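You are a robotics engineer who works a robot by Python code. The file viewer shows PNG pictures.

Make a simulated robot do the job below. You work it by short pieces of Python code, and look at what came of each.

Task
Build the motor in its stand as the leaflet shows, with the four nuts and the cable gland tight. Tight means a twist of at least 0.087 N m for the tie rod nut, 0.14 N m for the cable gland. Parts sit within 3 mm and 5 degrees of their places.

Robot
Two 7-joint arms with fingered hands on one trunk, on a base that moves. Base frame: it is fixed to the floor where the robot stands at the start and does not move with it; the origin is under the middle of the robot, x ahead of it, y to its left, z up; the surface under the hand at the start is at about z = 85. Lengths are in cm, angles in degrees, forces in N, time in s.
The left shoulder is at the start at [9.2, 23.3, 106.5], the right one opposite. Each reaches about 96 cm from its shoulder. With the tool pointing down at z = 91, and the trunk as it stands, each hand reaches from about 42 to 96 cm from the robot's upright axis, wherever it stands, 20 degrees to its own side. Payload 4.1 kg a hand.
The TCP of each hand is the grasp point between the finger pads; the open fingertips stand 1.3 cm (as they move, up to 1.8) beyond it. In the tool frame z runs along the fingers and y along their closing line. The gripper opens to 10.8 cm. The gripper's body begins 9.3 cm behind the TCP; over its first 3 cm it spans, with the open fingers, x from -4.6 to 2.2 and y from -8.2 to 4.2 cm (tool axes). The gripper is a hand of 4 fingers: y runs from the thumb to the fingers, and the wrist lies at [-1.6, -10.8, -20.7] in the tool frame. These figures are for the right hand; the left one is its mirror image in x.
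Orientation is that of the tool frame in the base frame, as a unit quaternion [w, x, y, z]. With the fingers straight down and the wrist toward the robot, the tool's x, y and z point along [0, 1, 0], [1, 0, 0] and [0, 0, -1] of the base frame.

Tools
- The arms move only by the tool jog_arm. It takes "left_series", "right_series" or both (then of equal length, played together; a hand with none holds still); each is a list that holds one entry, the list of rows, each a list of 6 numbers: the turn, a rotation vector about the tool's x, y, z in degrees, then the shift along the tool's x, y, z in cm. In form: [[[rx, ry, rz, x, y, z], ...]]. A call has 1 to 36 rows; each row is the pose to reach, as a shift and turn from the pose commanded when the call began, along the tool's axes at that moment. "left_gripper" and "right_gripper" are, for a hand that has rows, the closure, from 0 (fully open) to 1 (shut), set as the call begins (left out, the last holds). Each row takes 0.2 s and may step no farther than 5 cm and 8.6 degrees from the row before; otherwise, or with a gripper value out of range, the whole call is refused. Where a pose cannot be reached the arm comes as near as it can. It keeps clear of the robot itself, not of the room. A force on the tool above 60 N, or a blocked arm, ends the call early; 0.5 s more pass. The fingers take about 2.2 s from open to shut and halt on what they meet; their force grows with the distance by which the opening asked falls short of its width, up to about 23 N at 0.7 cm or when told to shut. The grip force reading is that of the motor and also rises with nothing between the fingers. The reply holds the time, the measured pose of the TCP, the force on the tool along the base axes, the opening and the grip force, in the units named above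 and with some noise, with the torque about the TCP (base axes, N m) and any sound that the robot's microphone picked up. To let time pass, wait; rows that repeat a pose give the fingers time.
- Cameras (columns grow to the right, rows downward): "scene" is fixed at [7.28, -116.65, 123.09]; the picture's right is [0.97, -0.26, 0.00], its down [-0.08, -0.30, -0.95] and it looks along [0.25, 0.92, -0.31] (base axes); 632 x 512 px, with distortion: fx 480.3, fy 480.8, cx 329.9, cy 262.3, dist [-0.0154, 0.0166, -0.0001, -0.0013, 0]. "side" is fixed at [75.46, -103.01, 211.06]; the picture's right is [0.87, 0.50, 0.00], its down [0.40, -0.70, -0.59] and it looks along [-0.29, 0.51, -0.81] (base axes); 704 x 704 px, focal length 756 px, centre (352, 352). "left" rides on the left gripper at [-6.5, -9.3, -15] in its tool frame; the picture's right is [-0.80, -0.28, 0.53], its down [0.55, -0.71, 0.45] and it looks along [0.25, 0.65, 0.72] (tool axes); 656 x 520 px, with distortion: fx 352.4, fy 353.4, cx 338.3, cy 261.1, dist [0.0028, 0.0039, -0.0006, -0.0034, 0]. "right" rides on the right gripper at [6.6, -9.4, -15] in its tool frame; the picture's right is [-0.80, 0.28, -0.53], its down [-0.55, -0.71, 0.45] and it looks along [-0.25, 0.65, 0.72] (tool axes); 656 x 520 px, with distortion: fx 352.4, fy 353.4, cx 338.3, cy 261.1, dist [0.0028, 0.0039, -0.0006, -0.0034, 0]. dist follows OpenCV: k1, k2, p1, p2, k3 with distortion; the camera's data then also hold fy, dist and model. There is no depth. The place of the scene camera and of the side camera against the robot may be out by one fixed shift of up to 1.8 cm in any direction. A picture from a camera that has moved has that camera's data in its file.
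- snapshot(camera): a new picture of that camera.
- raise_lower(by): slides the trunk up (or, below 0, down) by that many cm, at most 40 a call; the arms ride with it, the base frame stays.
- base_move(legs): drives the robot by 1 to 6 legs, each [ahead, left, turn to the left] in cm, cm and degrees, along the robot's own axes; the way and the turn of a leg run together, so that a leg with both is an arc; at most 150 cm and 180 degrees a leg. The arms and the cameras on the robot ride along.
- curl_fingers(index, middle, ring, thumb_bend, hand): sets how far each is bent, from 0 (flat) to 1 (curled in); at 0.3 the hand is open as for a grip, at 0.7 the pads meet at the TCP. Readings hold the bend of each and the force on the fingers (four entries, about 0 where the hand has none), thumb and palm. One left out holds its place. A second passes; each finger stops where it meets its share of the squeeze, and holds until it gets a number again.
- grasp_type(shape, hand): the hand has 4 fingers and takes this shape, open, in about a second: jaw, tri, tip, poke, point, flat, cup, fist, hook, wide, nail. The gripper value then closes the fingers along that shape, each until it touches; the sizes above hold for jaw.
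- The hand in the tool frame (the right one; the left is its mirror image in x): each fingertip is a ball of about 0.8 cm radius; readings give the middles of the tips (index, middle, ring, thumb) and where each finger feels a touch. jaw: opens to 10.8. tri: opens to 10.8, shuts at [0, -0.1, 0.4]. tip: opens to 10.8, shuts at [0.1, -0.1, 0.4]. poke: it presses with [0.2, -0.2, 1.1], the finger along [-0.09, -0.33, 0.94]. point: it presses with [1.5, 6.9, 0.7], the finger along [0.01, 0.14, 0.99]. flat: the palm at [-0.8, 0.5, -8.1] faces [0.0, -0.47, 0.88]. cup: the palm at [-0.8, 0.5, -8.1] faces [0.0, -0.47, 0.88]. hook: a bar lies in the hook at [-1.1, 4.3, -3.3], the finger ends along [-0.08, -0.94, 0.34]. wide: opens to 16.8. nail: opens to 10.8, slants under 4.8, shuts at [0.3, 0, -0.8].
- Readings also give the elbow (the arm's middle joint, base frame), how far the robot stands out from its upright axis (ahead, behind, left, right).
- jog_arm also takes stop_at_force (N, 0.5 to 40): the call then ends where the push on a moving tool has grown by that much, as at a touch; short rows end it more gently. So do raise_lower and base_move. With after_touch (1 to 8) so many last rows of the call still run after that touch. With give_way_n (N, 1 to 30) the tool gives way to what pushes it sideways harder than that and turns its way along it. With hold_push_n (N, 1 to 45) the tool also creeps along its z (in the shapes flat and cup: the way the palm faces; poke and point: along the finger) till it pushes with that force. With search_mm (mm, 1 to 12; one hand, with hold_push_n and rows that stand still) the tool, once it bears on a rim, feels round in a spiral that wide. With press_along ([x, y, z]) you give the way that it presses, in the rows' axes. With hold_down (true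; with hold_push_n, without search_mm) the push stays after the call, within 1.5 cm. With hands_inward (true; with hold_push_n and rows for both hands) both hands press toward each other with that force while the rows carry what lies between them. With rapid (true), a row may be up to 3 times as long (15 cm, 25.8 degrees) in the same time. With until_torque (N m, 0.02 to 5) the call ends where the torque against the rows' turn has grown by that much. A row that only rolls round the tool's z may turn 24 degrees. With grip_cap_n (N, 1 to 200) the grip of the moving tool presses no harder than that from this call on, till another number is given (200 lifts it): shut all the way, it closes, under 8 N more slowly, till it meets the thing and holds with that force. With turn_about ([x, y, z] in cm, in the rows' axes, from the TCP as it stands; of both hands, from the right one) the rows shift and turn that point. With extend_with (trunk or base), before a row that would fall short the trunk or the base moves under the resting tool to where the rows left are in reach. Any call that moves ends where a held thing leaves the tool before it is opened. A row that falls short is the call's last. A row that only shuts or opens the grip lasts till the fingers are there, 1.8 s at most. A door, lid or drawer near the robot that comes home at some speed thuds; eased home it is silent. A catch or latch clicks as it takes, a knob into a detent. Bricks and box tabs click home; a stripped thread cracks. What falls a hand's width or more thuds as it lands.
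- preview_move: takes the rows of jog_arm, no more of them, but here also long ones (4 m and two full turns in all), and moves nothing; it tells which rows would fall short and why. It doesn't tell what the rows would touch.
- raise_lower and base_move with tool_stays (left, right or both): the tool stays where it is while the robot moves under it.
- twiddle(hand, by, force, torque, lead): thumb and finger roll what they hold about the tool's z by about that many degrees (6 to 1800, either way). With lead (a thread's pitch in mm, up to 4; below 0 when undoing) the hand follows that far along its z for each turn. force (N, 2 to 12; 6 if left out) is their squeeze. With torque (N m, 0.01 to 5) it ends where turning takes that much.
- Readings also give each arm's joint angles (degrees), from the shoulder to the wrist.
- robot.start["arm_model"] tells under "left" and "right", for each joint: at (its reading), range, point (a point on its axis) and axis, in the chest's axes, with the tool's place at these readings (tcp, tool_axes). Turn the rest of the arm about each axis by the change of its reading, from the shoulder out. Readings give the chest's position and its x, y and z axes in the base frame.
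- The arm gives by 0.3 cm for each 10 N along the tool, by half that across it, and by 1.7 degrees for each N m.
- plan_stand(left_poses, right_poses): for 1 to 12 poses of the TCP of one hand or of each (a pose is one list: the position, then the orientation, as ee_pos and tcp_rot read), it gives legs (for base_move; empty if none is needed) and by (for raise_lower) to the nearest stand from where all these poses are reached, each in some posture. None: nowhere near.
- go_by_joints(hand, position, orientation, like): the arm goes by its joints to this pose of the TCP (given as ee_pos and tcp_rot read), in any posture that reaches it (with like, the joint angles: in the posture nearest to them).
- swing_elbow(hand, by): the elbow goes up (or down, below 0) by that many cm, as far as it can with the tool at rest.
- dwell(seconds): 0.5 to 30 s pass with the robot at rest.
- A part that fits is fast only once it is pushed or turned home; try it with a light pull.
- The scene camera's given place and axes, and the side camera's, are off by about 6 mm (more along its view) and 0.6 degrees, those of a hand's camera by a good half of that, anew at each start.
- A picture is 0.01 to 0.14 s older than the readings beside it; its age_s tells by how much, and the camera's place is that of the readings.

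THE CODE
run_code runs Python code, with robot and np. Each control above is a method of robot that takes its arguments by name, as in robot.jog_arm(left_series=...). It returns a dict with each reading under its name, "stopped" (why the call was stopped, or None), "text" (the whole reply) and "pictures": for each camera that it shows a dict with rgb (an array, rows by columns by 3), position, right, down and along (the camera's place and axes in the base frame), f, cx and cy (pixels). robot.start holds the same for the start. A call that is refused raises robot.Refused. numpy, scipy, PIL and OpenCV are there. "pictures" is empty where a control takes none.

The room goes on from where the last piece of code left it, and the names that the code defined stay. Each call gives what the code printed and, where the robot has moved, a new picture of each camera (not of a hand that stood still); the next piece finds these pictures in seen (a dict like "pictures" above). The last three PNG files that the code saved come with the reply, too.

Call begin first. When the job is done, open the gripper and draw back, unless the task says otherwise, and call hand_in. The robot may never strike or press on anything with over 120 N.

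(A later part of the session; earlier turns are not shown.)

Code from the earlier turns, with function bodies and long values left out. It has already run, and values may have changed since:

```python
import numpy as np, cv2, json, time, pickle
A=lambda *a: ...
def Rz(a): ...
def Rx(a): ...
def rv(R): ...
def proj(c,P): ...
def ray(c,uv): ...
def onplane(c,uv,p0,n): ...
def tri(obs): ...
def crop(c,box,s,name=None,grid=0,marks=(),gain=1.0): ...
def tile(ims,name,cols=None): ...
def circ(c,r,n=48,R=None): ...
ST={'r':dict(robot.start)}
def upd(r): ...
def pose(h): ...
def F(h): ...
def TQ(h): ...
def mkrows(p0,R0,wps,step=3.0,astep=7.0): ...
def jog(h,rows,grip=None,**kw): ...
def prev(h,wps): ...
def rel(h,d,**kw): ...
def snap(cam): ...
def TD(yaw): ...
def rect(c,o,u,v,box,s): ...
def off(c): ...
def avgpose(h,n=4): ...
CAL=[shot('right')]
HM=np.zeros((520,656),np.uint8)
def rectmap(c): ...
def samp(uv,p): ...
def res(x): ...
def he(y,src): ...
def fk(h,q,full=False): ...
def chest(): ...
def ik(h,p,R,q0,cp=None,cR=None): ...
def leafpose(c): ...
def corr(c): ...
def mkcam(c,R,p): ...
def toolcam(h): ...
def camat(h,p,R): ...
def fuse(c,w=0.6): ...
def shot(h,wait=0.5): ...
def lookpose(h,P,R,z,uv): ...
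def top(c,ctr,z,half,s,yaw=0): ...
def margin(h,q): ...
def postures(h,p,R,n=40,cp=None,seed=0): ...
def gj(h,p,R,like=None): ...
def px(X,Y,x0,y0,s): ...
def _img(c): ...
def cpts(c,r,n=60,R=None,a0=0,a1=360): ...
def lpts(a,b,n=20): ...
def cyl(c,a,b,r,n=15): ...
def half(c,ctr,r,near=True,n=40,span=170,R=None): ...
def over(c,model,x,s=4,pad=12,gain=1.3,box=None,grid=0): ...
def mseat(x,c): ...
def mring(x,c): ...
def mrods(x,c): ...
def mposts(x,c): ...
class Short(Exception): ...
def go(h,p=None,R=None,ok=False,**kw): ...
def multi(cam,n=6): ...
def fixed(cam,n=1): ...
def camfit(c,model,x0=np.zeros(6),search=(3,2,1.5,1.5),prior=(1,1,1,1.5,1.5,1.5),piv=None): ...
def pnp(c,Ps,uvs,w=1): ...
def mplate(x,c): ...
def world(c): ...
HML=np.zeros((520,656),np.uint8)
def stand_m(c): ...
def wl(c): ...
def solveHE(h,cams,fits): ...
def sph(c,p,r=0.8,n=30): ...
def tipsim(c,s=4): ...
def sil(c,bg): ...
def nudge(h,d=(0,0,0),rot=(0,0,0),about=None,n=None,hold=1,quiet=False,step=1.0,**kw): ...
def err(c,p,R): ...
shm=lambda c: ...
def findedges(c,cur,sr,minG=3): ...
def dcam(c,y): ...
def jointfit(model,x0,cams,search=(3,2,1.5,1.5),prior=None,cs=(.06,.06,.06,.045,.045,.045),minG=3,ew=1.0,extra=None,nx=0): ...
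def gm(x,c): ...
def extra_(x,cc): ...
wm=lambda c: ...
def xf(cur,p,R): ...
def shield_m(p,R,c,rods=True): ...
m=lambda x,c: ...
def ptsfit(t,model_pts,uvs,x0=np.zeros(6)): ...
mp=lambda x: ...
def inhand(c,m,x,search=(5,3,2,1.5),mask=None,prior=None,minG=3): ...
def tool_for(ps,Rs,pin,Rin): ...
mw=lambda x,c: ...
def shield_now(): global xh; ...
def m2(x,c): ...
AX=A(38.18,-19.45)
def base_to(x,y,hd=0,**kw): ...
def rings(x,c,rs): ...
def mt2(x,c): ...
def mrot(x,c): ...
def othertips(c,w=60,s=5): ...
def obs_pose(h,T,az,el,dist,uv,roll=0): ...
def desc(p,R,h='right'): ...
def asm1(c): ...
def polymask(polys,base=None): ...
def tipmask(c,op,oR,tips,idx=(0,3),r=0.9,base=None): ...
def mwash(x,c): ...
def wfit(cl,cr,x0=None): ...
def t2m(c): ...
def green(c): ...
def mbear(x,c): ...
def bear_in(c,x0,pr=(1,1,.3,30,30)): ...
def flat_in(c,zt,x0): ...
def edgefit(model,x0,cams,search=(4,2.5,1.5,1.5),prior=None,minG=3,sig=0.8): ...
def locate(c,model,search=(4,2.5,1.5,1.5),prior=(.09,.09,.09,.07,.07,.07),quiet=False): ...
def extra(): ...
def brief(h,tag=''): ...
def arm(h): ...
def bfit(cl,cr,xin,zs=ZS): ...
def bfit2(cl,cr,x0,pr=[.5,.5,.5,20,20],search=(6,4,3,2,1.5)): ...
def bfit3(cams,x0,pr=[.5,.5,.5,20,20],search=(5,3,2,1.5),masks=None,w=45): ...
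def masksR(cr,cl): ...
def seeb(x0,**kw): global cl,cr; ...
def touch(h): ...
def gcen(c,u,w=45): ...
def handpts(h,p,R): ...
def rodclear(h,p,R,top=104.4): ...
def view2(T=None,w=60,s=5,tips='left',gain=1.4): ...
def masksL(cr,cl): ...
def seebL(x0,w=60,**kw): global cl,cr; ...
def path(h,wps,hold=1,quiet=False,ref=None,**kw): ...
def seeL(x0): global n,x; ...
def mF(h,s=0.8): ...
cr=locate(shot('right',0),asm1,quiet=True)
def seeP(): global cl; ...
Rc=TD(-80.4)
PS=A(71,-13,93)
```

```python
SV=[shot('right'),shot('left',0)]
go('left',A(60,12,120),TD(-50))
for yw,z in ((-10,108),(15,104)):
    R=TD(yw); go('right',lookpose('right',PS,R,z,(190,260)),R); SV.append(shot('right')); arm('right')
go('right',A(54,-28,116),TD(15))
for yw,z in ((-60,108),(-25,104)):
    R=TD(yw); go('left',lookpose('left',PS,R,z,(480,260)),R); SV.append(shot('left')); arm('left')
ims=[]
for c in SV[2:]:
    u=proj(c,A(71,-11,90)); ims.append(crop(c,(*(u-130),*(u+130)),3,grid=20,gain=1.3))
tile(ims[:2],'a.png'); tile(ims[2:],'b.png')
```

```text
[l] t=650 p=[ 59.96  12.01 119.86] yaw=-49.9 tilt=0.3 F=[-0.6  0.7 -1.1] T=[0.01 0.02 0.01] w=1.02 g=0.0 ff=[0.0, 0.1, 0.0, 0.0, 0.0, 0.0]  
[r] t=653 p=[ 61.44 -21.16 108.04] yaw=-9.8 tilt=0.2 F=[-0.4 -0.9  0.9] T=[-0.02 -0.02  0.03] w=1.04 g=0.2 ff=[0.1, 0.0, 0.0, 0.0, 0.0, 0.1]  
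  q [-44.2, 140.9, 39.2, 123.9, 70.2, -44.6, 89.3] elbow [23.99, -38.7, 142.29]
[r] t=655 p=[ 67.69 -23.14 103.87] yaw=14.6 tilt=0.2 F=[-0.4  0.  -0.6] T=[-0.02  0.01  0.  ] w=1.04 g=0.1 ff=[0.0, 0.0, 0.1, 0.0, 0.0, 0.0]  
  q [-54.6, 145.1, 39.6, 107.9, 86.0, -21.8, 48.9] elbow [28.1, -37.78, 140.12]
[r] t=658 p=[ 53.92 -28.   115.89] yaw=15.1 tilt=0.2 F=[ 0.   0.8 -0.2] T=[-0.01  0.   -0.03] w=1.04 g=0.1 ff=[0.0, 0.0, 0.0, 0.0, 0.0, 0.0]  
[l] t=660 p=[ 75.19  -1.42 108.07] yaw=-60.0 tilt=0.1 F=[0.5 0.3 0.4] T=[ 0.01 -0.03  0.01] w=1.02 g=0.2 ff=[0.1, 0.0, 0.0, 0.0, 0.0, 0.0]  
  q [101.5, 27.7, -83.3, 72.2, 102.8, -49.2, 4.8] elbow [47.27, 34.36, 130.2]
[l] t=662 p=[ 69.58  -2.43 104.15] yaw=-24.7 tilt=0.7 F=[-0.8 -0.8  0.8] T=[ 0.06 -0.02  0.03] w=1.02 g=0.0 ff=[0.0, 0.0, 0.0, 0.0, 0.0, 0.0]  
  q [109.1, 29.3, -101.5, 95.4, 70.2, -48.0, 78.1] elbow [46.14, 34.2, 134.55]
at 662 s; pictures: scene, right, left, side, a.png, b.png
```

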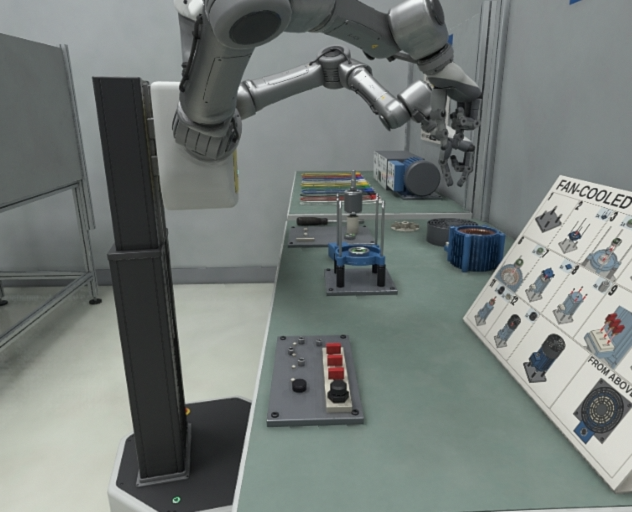

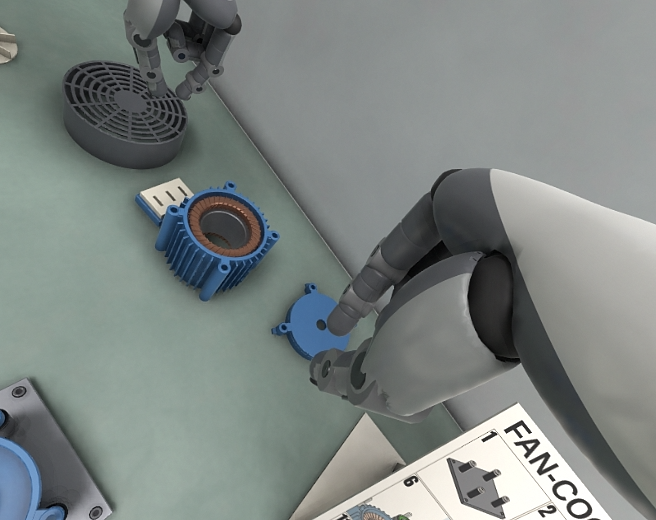

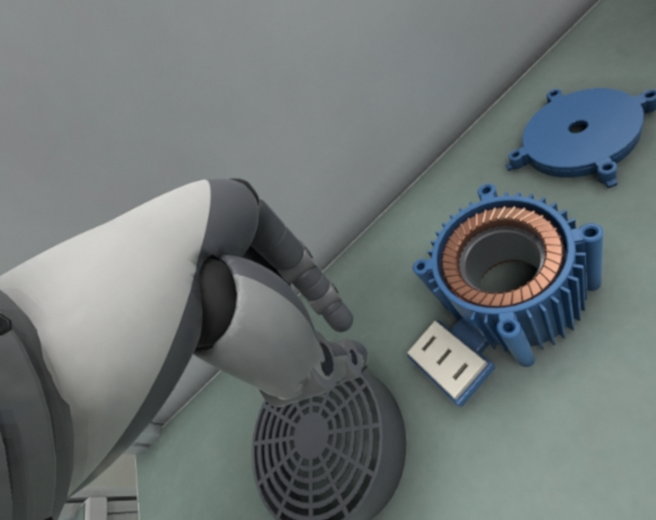

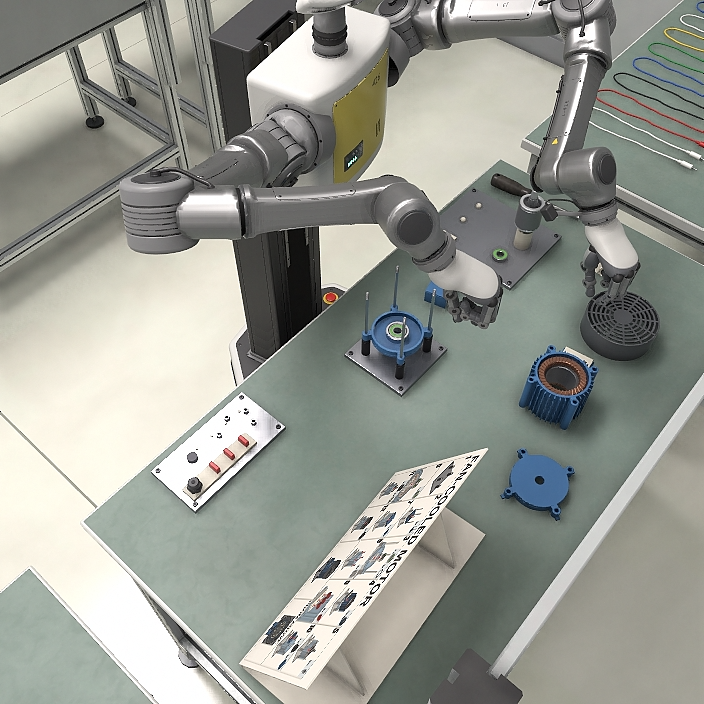

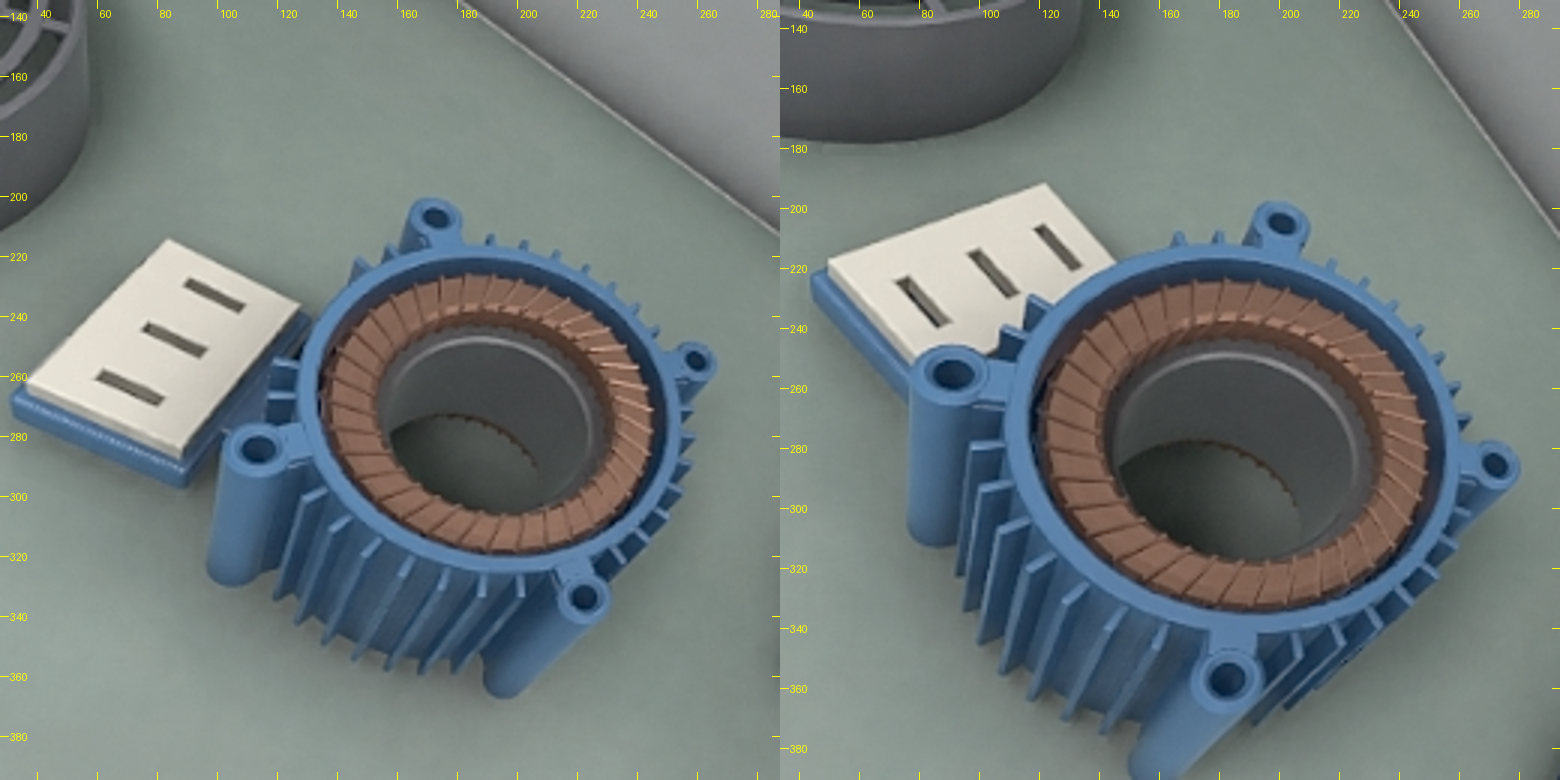

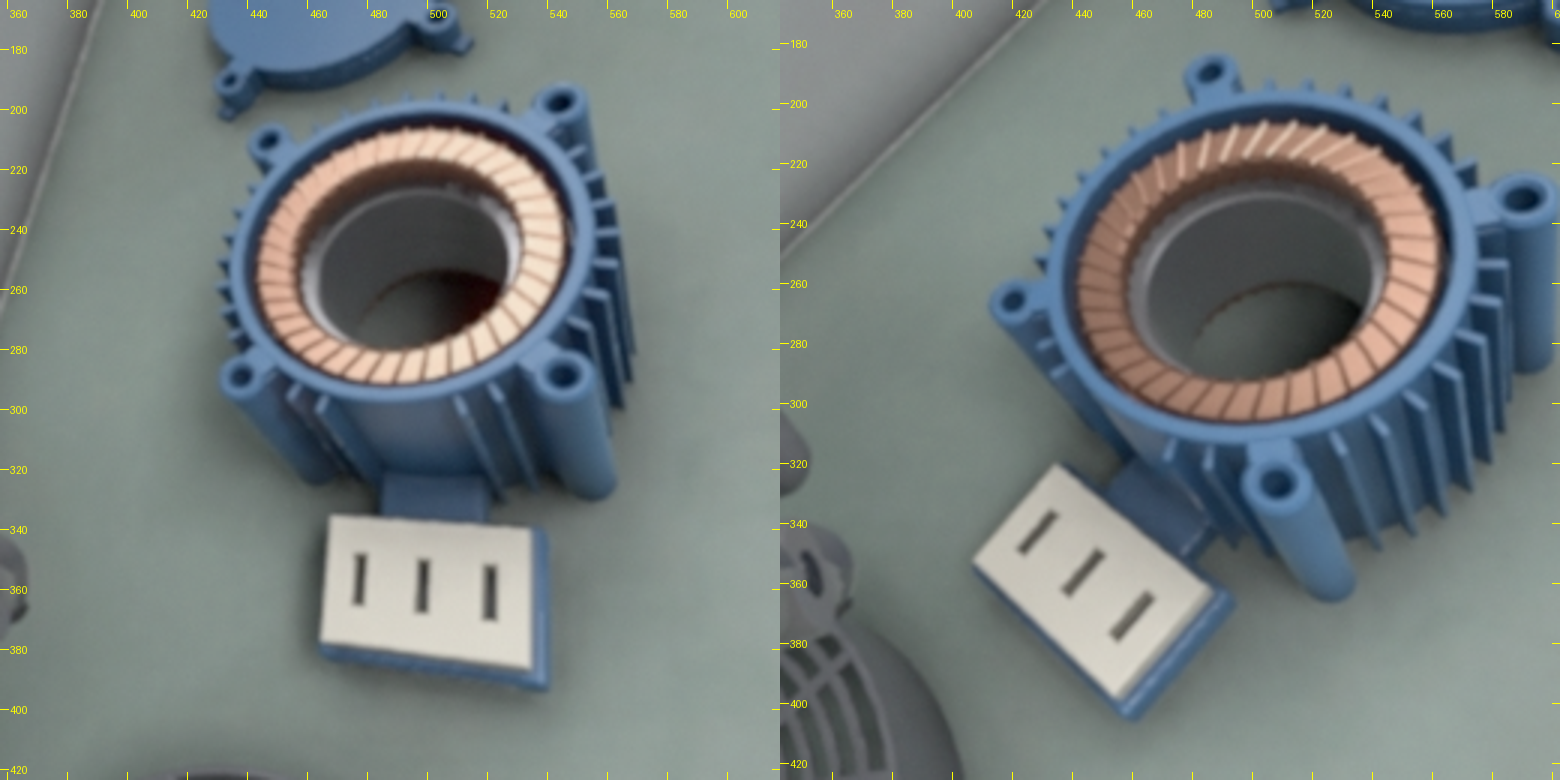

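```python
obs={'A':[(114,284),(91,255),(545.5,289),(508,326)],'B':[(173,207),(200,205),(438,289),(420,266)],'C':[(259,255),(272,285),(447.5,210),(486,190)],'D':[(222,334),(183,357),(545,198),(590,232)],
'on':[(36,262),(49.5,217),(534,386),(454,398.5)],'of':[(83,214),(122,191.5),(464.5,378),(407,352)],'if':[(127.5,236),None,(467.5,335.5),(435,320)],'in':[(88,283),None,(534.5,340),(485,360)],
's1':[(71,264),(81,231),(520.5,361),(460,371)],'s2':[(85.5,248),(104.5,221.5),(498.5,359),(443.5,356.5)],'s3':[(99,233),(126,213),(477.5,356.5),(428,343)]}
PT={}
for k,v in obs.items():
    PT[k],e=tri([(c,u) for c,u in zip(SV[2:],v) if u]); print(k,PT[k],e)
c0=np.mean([PT[k] for k in 'ABCD'],0); print(c0)
for k in PT: d=PT[k]-c0; print(k,np.hypot(*d[:2]).round(2),np.degrees(np.arctan2(d[1],d[0])).round(1))
```

```text
A [65.91 -9.33 94.29] [1.24 0.63 1.49 1.81]
B [ 74.54 -10.02  94.31] [0.86 0.29 0.49 0.91]
C [ 73.76 -18.63  94.43] [0.74 0.74 0.15 0.93]
D [ 65.18 -17.97  94.3 ] [0.9  1.44 0.98 1.4 ]
on [67.86 -2.86 88.46] [0.76 1.06 0.61 1.42]
of [73.76 -3.29 88.36] [0.87 0.44 1.25 1.59]
if [73.37 -7.36 88.5 ] [0.95 0.74 1.55]
in [67.52 -6.88 88.75] [1.36 1.74 1.83]
s1 [68.75 -4.97 88.49] [0.71 0.41 0.62 1.36]
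s2 [70.62 -5.11 88.49] [0.7  0.45 0.85 1.13]
s3 [72.49 -5.27 88.53] [0.69 0.29 0.71 0.67]
[ 69.85 -13.99  94.33]
A 6.1 130.2
B 6.15 40.2
C 6.07 -49.9
D 6.14 -139.6
on 11.3 100.1
of 11.39 69.9
if 7.51 62.0
in 7.48 108.1
s1 9.09 96.9
s2 8.92 85.0
s3 9.11 73.1
at 662 s; pictures: none, as the robot has not moved
```

```python
SG=dict(rl=6.15,ro=0.8,rh=0.37,r1=5.2,r2=4.73,H=9.2)
def stator_m(p,R,c,g=None,top_=True,bot=True,board=True):
    """p: centre of the bottom face; R: x toward the board"""
    g=g or SG; H=g['H']; T=p+R@A(0,0,H); out=[]; v=R.T@(c['position']-p); va=np.arctan2(v[1],v[0])
    if top_ and v[2]>H:
        out+=[cpts(T,g['r2'],70,R)]+[cpts(T,g['r1'],12,R,a-33,a+33) for a in (0,90,180,270)]
    for k in range(4):
        a=np.radians(45+90*k); L=R@A(g['rl']*np.cos(a),g['rl']*np.sin(a),0); 
        if top_ and v[2]>H: out+=[cpts(T+L,g['rh'],14,R),cpts(T+L,g['ro'],16,R,45+90*k-120,45+90*k+120)]
        if np.cos(a-va)>0.25:
            out+=cyl(c,p+L+R[:,2]*0.5,T+L-R[:,2]*0.5,g['ro'],12)
            if bot: out.append(half(c,p+L,g['ro'],True,10,140,R))
    return out
def mst(x,c):
    g=dict(zip(('rl','ro','rh','r1','r2','H'),x[4:10])); return stator_m(A(x[0],x[1],x[2]),Rz(x[3]),c,g)
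for c in SV: c['mask']=HM if c['hand']=='right' else HML
x0=[69.85,-13.99,85.1,85.2,6.15,0.8,0.37,5.2,4.73,9.2]
xs,SV2,inf=jointfit(mst,x0,SV[2:],search=(4,2.5,1.5,1.5),prior=[.5,.5,.1,3,.3,.2,.1,.2,.2,.5]); print(xs,inf,ST['sd'])
tile([over(c,mst,xs,4) for c in SV2],'a.png',2)
```

```text
[ 69.97 -14.05  85.32  85.4    6.18   0.74   0.35   5.17   4.74   8.73] 296:0.18 301:0.17 288:0.27 272:0.26 [0.04 0.03 0.08 0.05 0.01 0.   0.   0.01 0.01 0.04]
at 662 s; pictures: a.png
```

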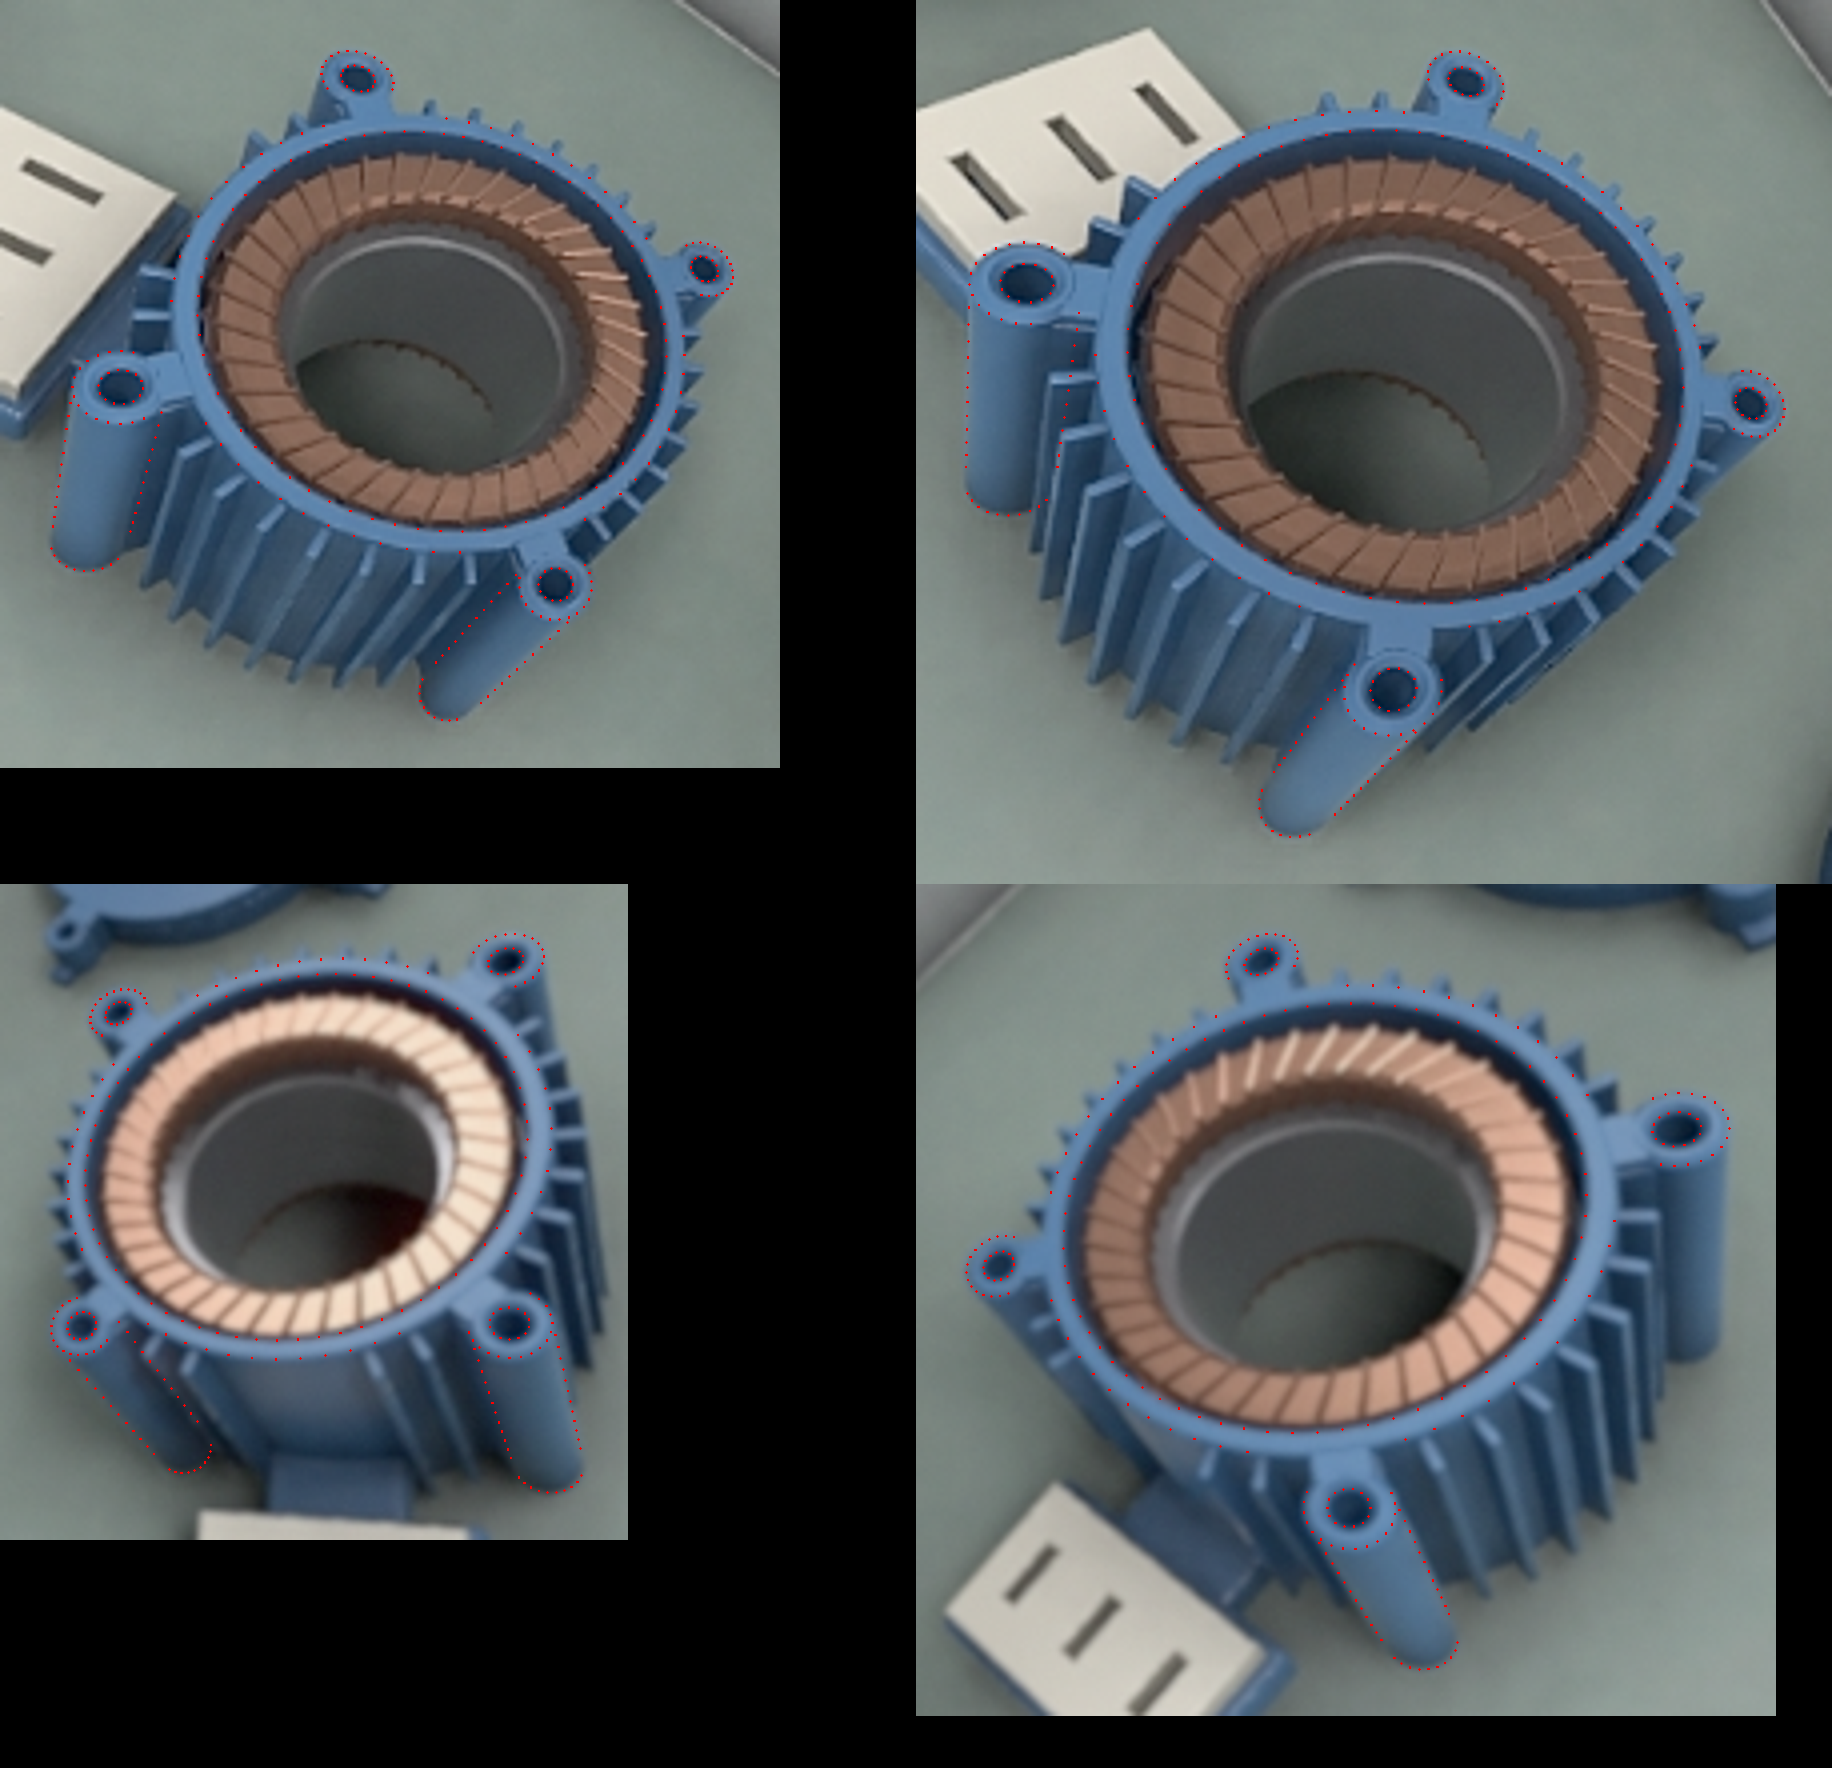

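```python
SG=dict(zip(('rl','ro','rh','r1','r2','H'),xs[4:10])); PST=A(xs[:3]); RST=Rz(xs[3])
def rect(p,R,x0,x1,y0,y1,z,n=12,m=None):
    P=[p+R@A(a,b,z) for a,b in ((x0,y0),(x1,y0),(x1,y1),(x0,y1))]; m=m or n
    return [lpts(P[i],P[(i+1)%4],n if i%2==0 else m) for i in range(4)]
def board_m(p,R,b):
    o=rect(p,R,b[0],b[1],-b[2],b[2],b[3],14,18)
    for k in (-1,0,1): o+=rect(p,R,b[4]-b[5],b[4]+b[5],k*b[6]-b[7],k*b[6]+b[7],b[3],8,2)
    return o
mb=lambda x,c: board_m(PST,RST,x)
BG_,inf=edgefit(mb,[7.0,11.0,2.97,3.0,9.0,0.88,1.88,0.16],SV2,search=(3,2,1.5,1),prior=[.3]*8); print(BG_,inf)
tile([over(c,mb,BG_,6) for c in SV2],'b.png',2)
go('left',A(66,-2,112),TD(-50)); go('right',A(46,-24,114),TD(5))
base_to(2,0,0)
upd(robot.grasp_type(shape='wide',hand='left'))
RG=TD(xs[3]-180); print(prev('left',[(A(70,-14,104),RG),(A(70,-14,91),RG)]))
```

```text
[ 6.95 11.03  2.95  2.91  8.99  0.84  1.9   0.18] used 487/496 med 0.19px in 0.98
[l] t=664 p=[ 66.06  -1.9  111.9 ] yaw=-50.1 tilt=0.1 F=[0.2 0.4 0.2] T=[0.   0.   0.01] w=1.02 g=0.0 ff=[0.1, 0.1, 0.1, 0.0, 0.0, 0.0]  
[r] t=665 p=[ 46.   -24.03 114.04] yaw=5.1 tilt=0.2 F=[-0.4  0.3  0. ] T=[ 0.01 -0.02 -0.01] w=1.04 g=0.1 ff=[0.0, 0.0, 0.0, 0.0, 0.1, 0.0]  
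base [2.51, -0.33, 0.1] None 
every row is in reach
left fingertips at the last pose, as now bent (base frame): [[68.4, -23.0, 92.9], [70.3, -22.7, 92.5], [72.0, -23.2, 93.2], [71.7, -5.2, 92.4]]
at 668 s; pictures: scene, right, left, side, b.png
```

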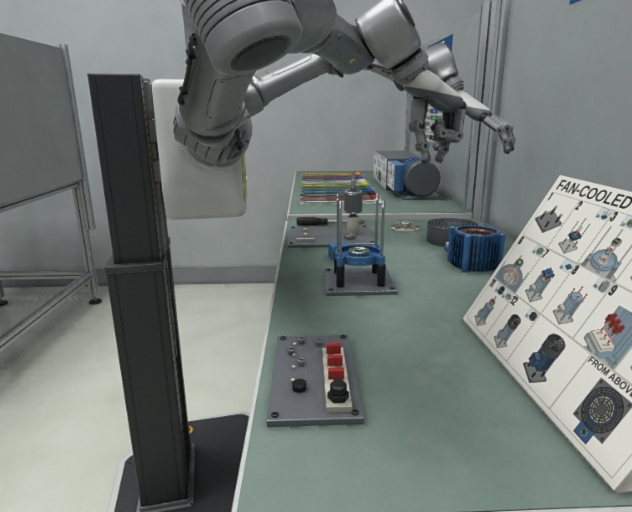

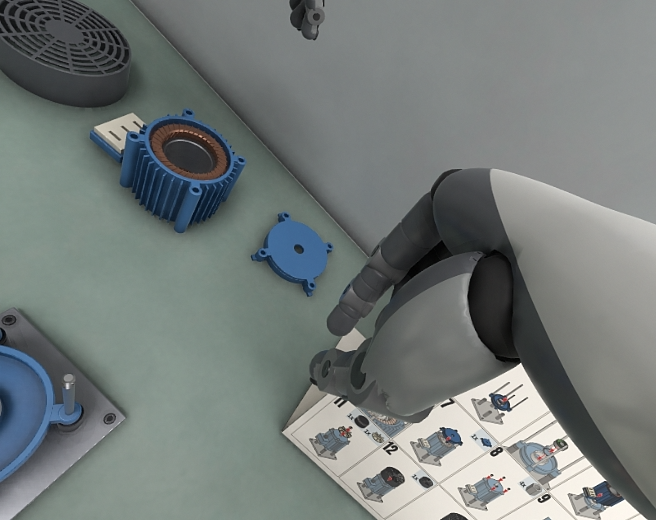

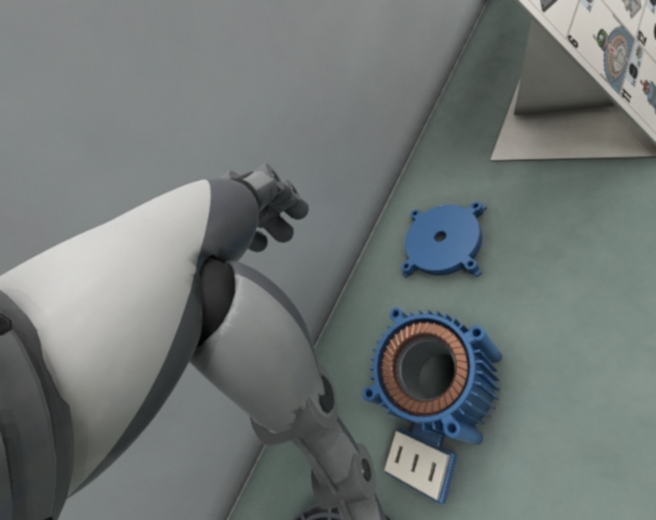

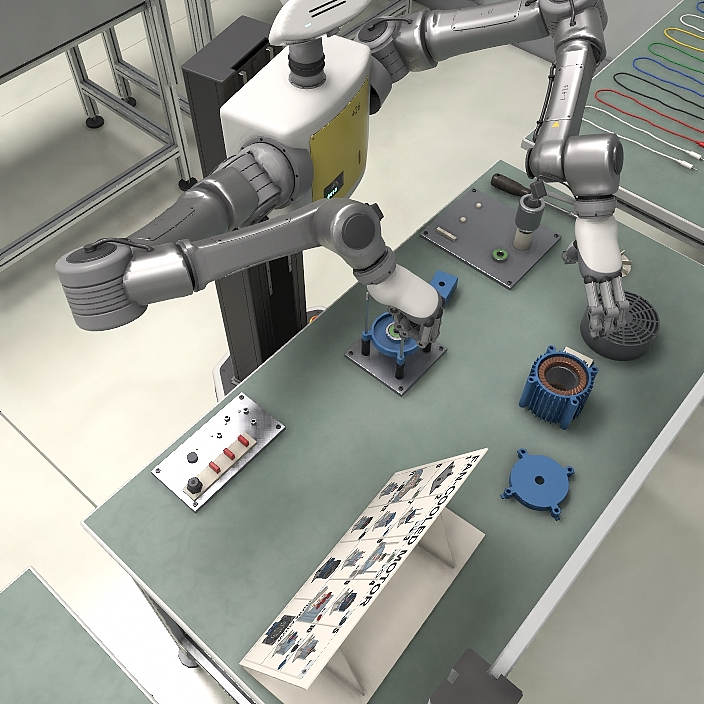

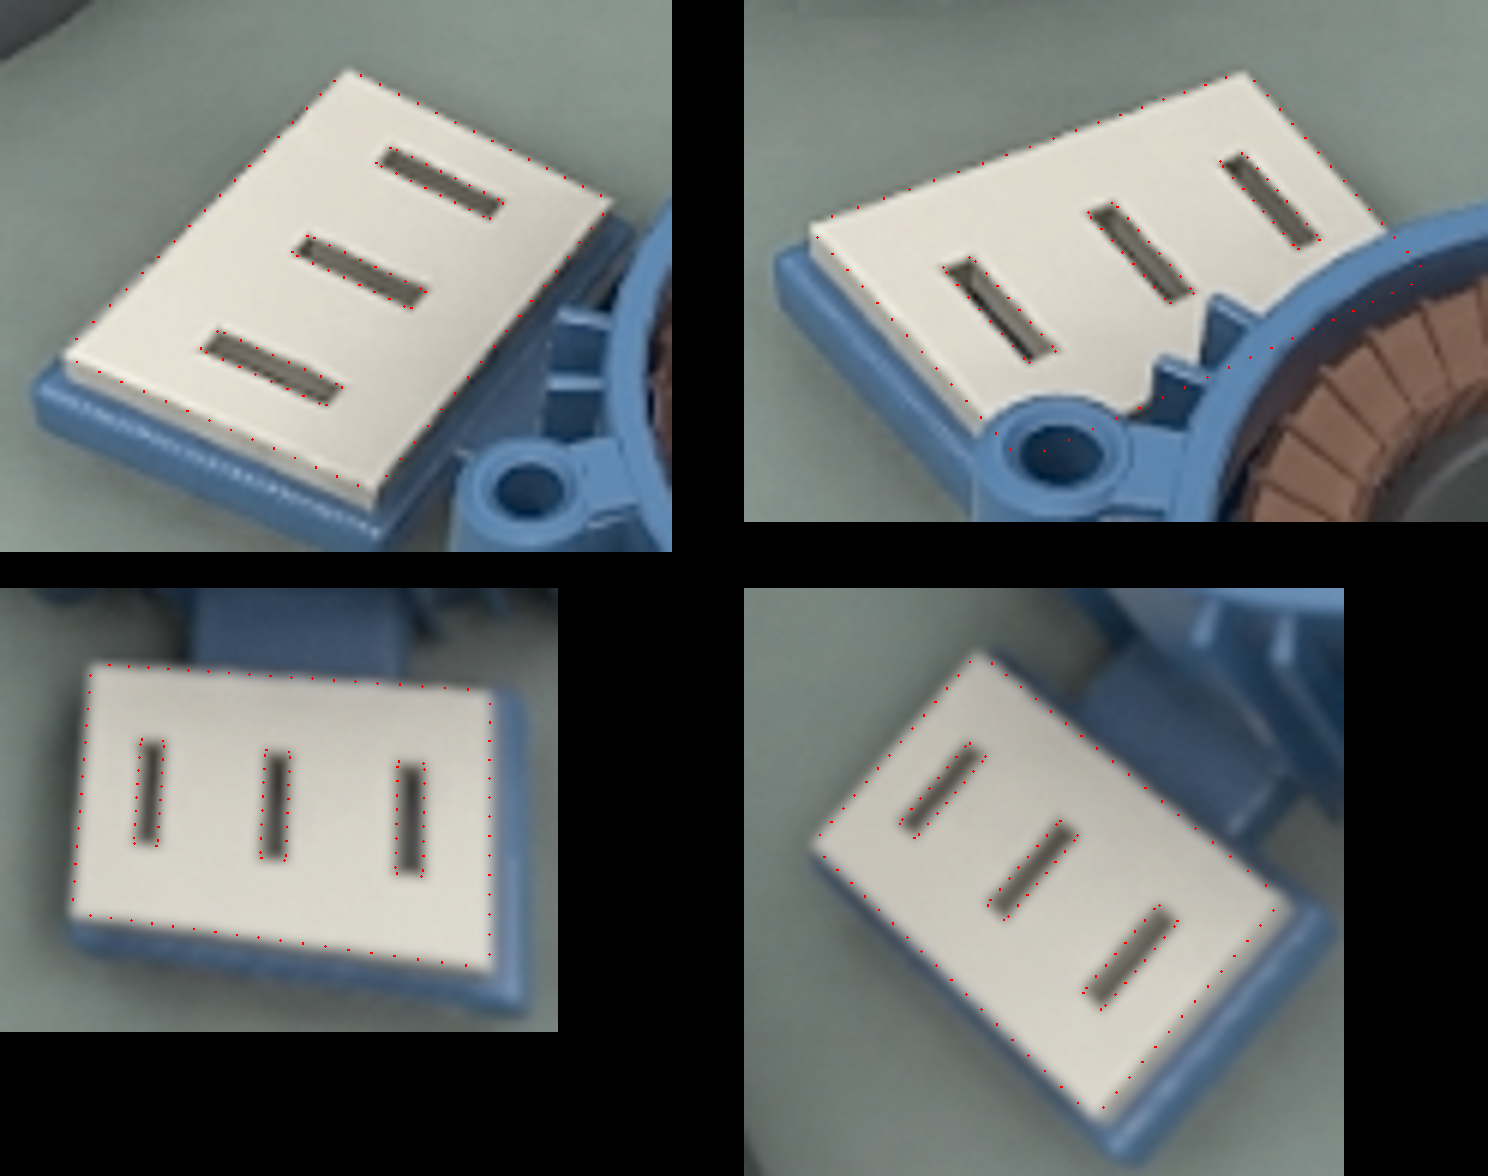

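```python
def stat_all(p,R,c): return stator_m(p,R,c)+(board_m(p,R,BG_) if (R.T@(c['position']-p))[0]>-3 else [])
mstat=lambda c: stat_all(PST,RST,c)
T=PST+A(0,0,SG['H'])
pg=T+RG@A(-0.85,-0.35,0)
go('left',pg+A(0,0,5),RG,via=[(pg+A(0,0,14),RG)],grip=0.2); print(ST['r']['left_fingertips']); arm('left')
for az,el,d in ((-175,35,26),(-160,35,28),(-175,40,30)):
    po,Ro=obs_pose('right',T,az,el,d,(170,230)); desc(po,Ro); print(prev('right',[(po,Ro)])[:120])
```

```text
[l] t=671 p=[ 69.22 -13.55  99.14] yaw=-94.7 tilt=0.1 F=[-0.4 -0.6 -0.5] T=[-0.01  0.01 -0.01] w=13.41 g=0.1 ff=[0.1, 0.0, 0.1, 0.1, 0.0, 0.0]  
[[-0.89, 7.45, -0.4], [1.02, 7.52, -0.45], [2.8, 7.48, -0.81], [0.92, -7.38, -0.53]]
  q [92.1, 24.0, -76.9, 72.9, 114.8, -55.5, -34.7] elbow [49.62, 23.9, 123.68]
  tcp [ 61.71 -24.    98.78] yaw -6 tilt 22 wrist [ 43.78 -23.58 113.82] cam [ 48.76 -15.91 108.97]
right hand would fall short: row 1, 2 (row 1: joint 1, 4 at its end (1 is at the shoulder); short by 9.6 cm and 10.0 deg
  tcp [ 63.03 -26.36  99.93] yaw 9 tilt 22 wrist [ 45.6  -30.6  114.96] cam [ 48.42 -21.9  110.11]
every row is in reach
right fingertips at the last pose, as now bent (base frame): [[64.3, -26.0, 100.0], [60.9, -27.5, 
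  tcp [ 58.96 -24.21 101.96] yaw -7 tilt 17 wrist [ 42.44 -23.72 118.53] cam [ 47.08 -16.06 113.34]
right hand would fall short: row 1, 2 (row 1: joint 1, 4 at its end (1 is at the shoulder); short by 8.5 cm and 9.0 degr
at 671 s; pictures: scene, left, side
```

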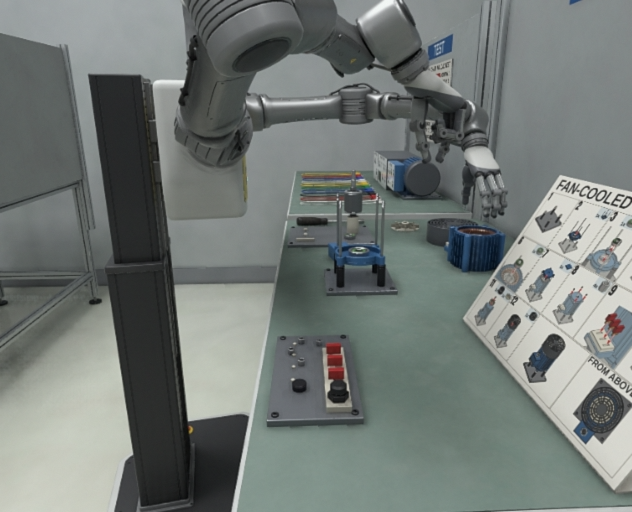

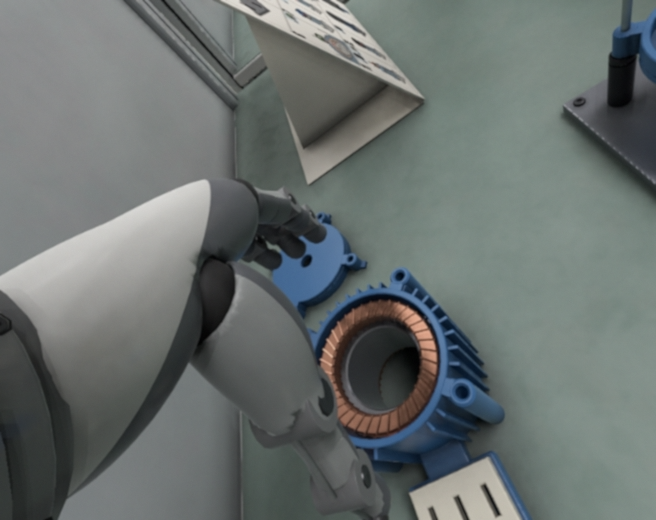

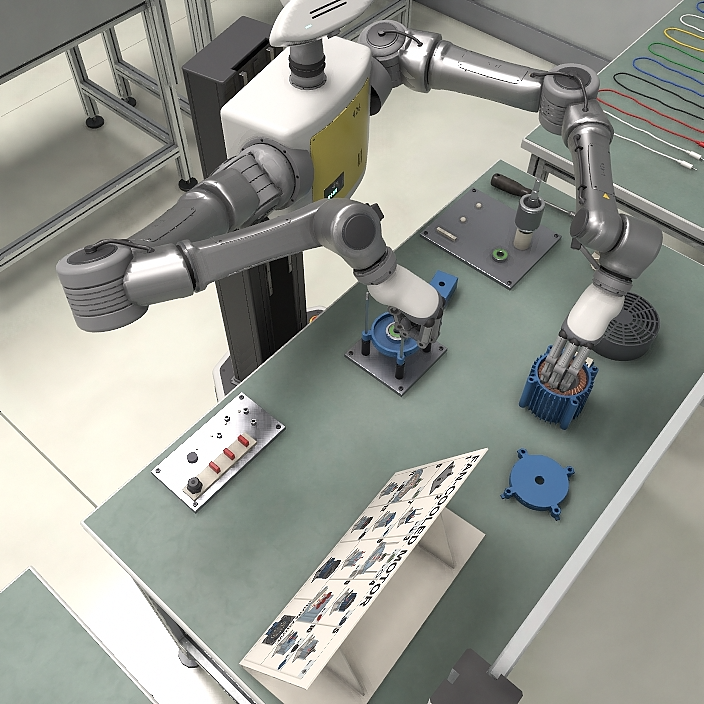

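```python
cl=locate(shot('left'),mstat); dp,dr=err(cl,pg+A(0,0,0.5),RG); print(dp,dr); nudge('left',dp,dr,stop_at_force=4,quiet=True)
go('right',A(50,-26,109),TD(5)@Rx(-10))
nudge('left',(0,0,-2.3),stop_at_force=4); touch('left')
cl=locate(shot('left'),mstat); cr=locate(shot('right',0),mstat); print(cl['tp']-pg, rv(cl['tR']@RG.T))
u=proj(cr,T); crop(cr,(u[0]-110,u[1]-130,u[0]+110,u[1]+80),5,'a.png',gain=1.4)
```

```text
locate l [ 0.01  0.    0.05  0.03  0.09 -0.02] used 232/396 med 0.26px in 0.78
[-0.12  0.   -4.55] [-0.04  0.03 -0.01]
[r] t=674 p=[ 47.38 -33.91 113.86] yaw=5.4 tilt=0.1 F=[ 0.   0.1 -0.1] T=[-0.01  0.   -0.01] w=1.04 g=0.2 ff=[0.0, 0.0, 0.0, 0.1, 0.1, 0.1]  right hand out of reach, approached as far as the arm can: row 1 (row 1: joint 4 at its end (1 is at the shoulder); short by 2.3 cm and 2.0 degrees)
q [-35.8, 108.6, 56.3, 144.6, 84.7, -65.4, 60.8]
Traceback (most recent call last):
  File "code130", line 2, in <module>
    go('right',A(50,-26,109),TD(5)@Rx(-10))
    ~~^^^^^^^^^^^^^^^^^^^^^^^^^^^^^^^^^^^^^
Short: move ended short
at 674 s; pictures: scene, left, side
```

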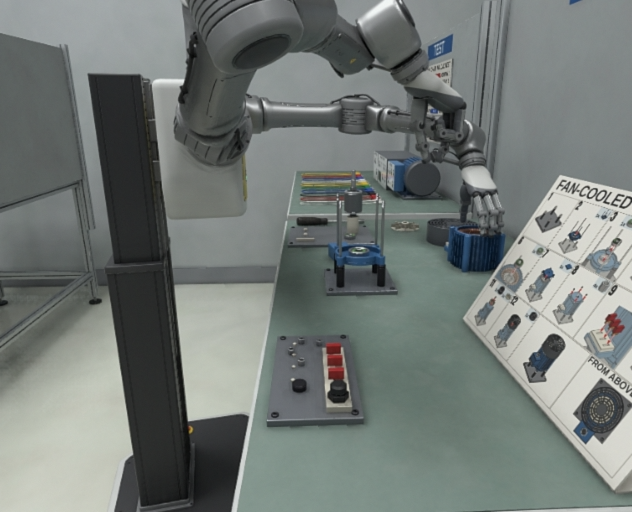

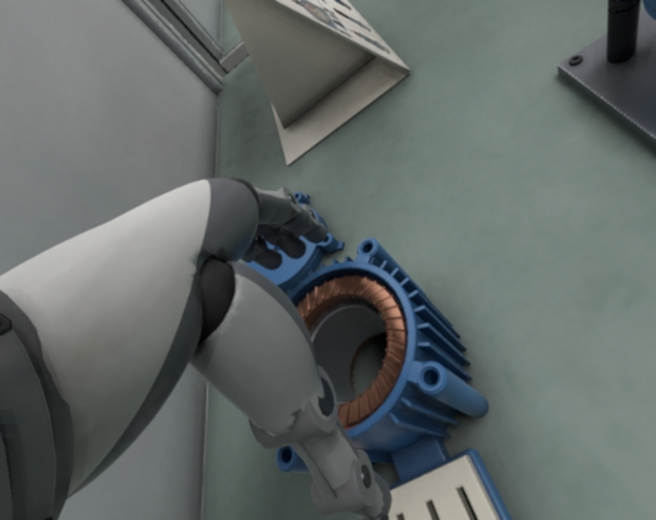

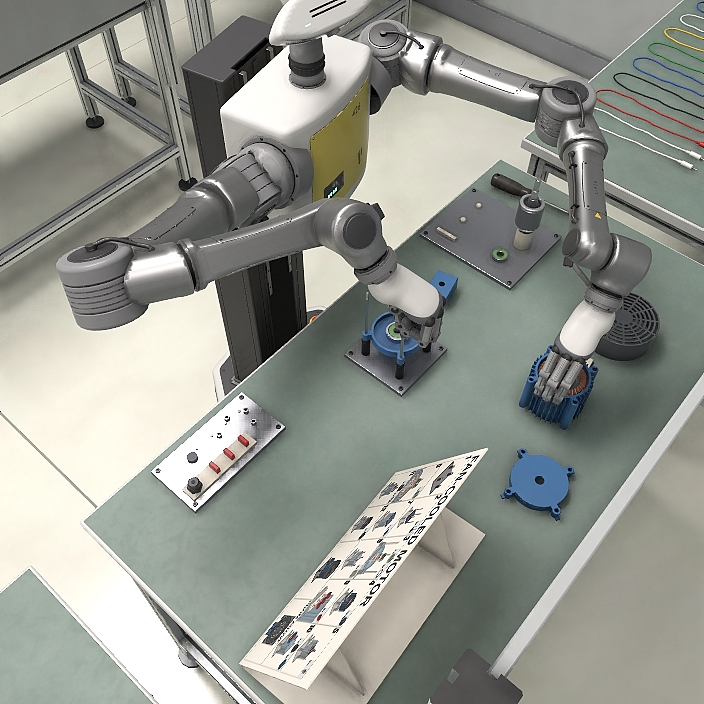

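```python
nudge('left',(0,0,-2.3),stop_at_force=4); touch('left')
cl=locate(shot('left'),mstat); cr=locate(shot('right',0),mstat); print(cl['tp']-pg, rv(cl['tR']@RG.T))
u=proj(cr,T); print(u); crop(cr,(u[0]-110,u[1]-130,u[0]+110,u[1]+80),5,'a.png',gain=1.4)
```

```text
[l] t=675 p=[ 69.01 -13.63  92.19] yaw=-94.5 tilt=0.0 F=[-0.2 -0.8 -0.1] T=[ 0.   -0.03 -0.02] w=13.41 g=0.0 ff=[0.0, 0.0, 0.0, 0.1, 0.1, 0.0]  
  touch [] tips [[-0.89, 7.45, -0.4], [0.92, -7.38, -0.53]]
  locate l [-0.01  0.06  0.09 -0.04  0.15 -0.01] used 191/396 med 0.40px in 0.72
  locate r [-0.03  0.03  0.   -0.03 -0.01 -0.04] used 277/306 med 0.26px in 0.75
[-0.13 -0.09 -1.8 ] [ 0.03 -0.07 -0.03]
[192.52 149.45]
at 676 s; pictures: scene, left, side, a.png
```

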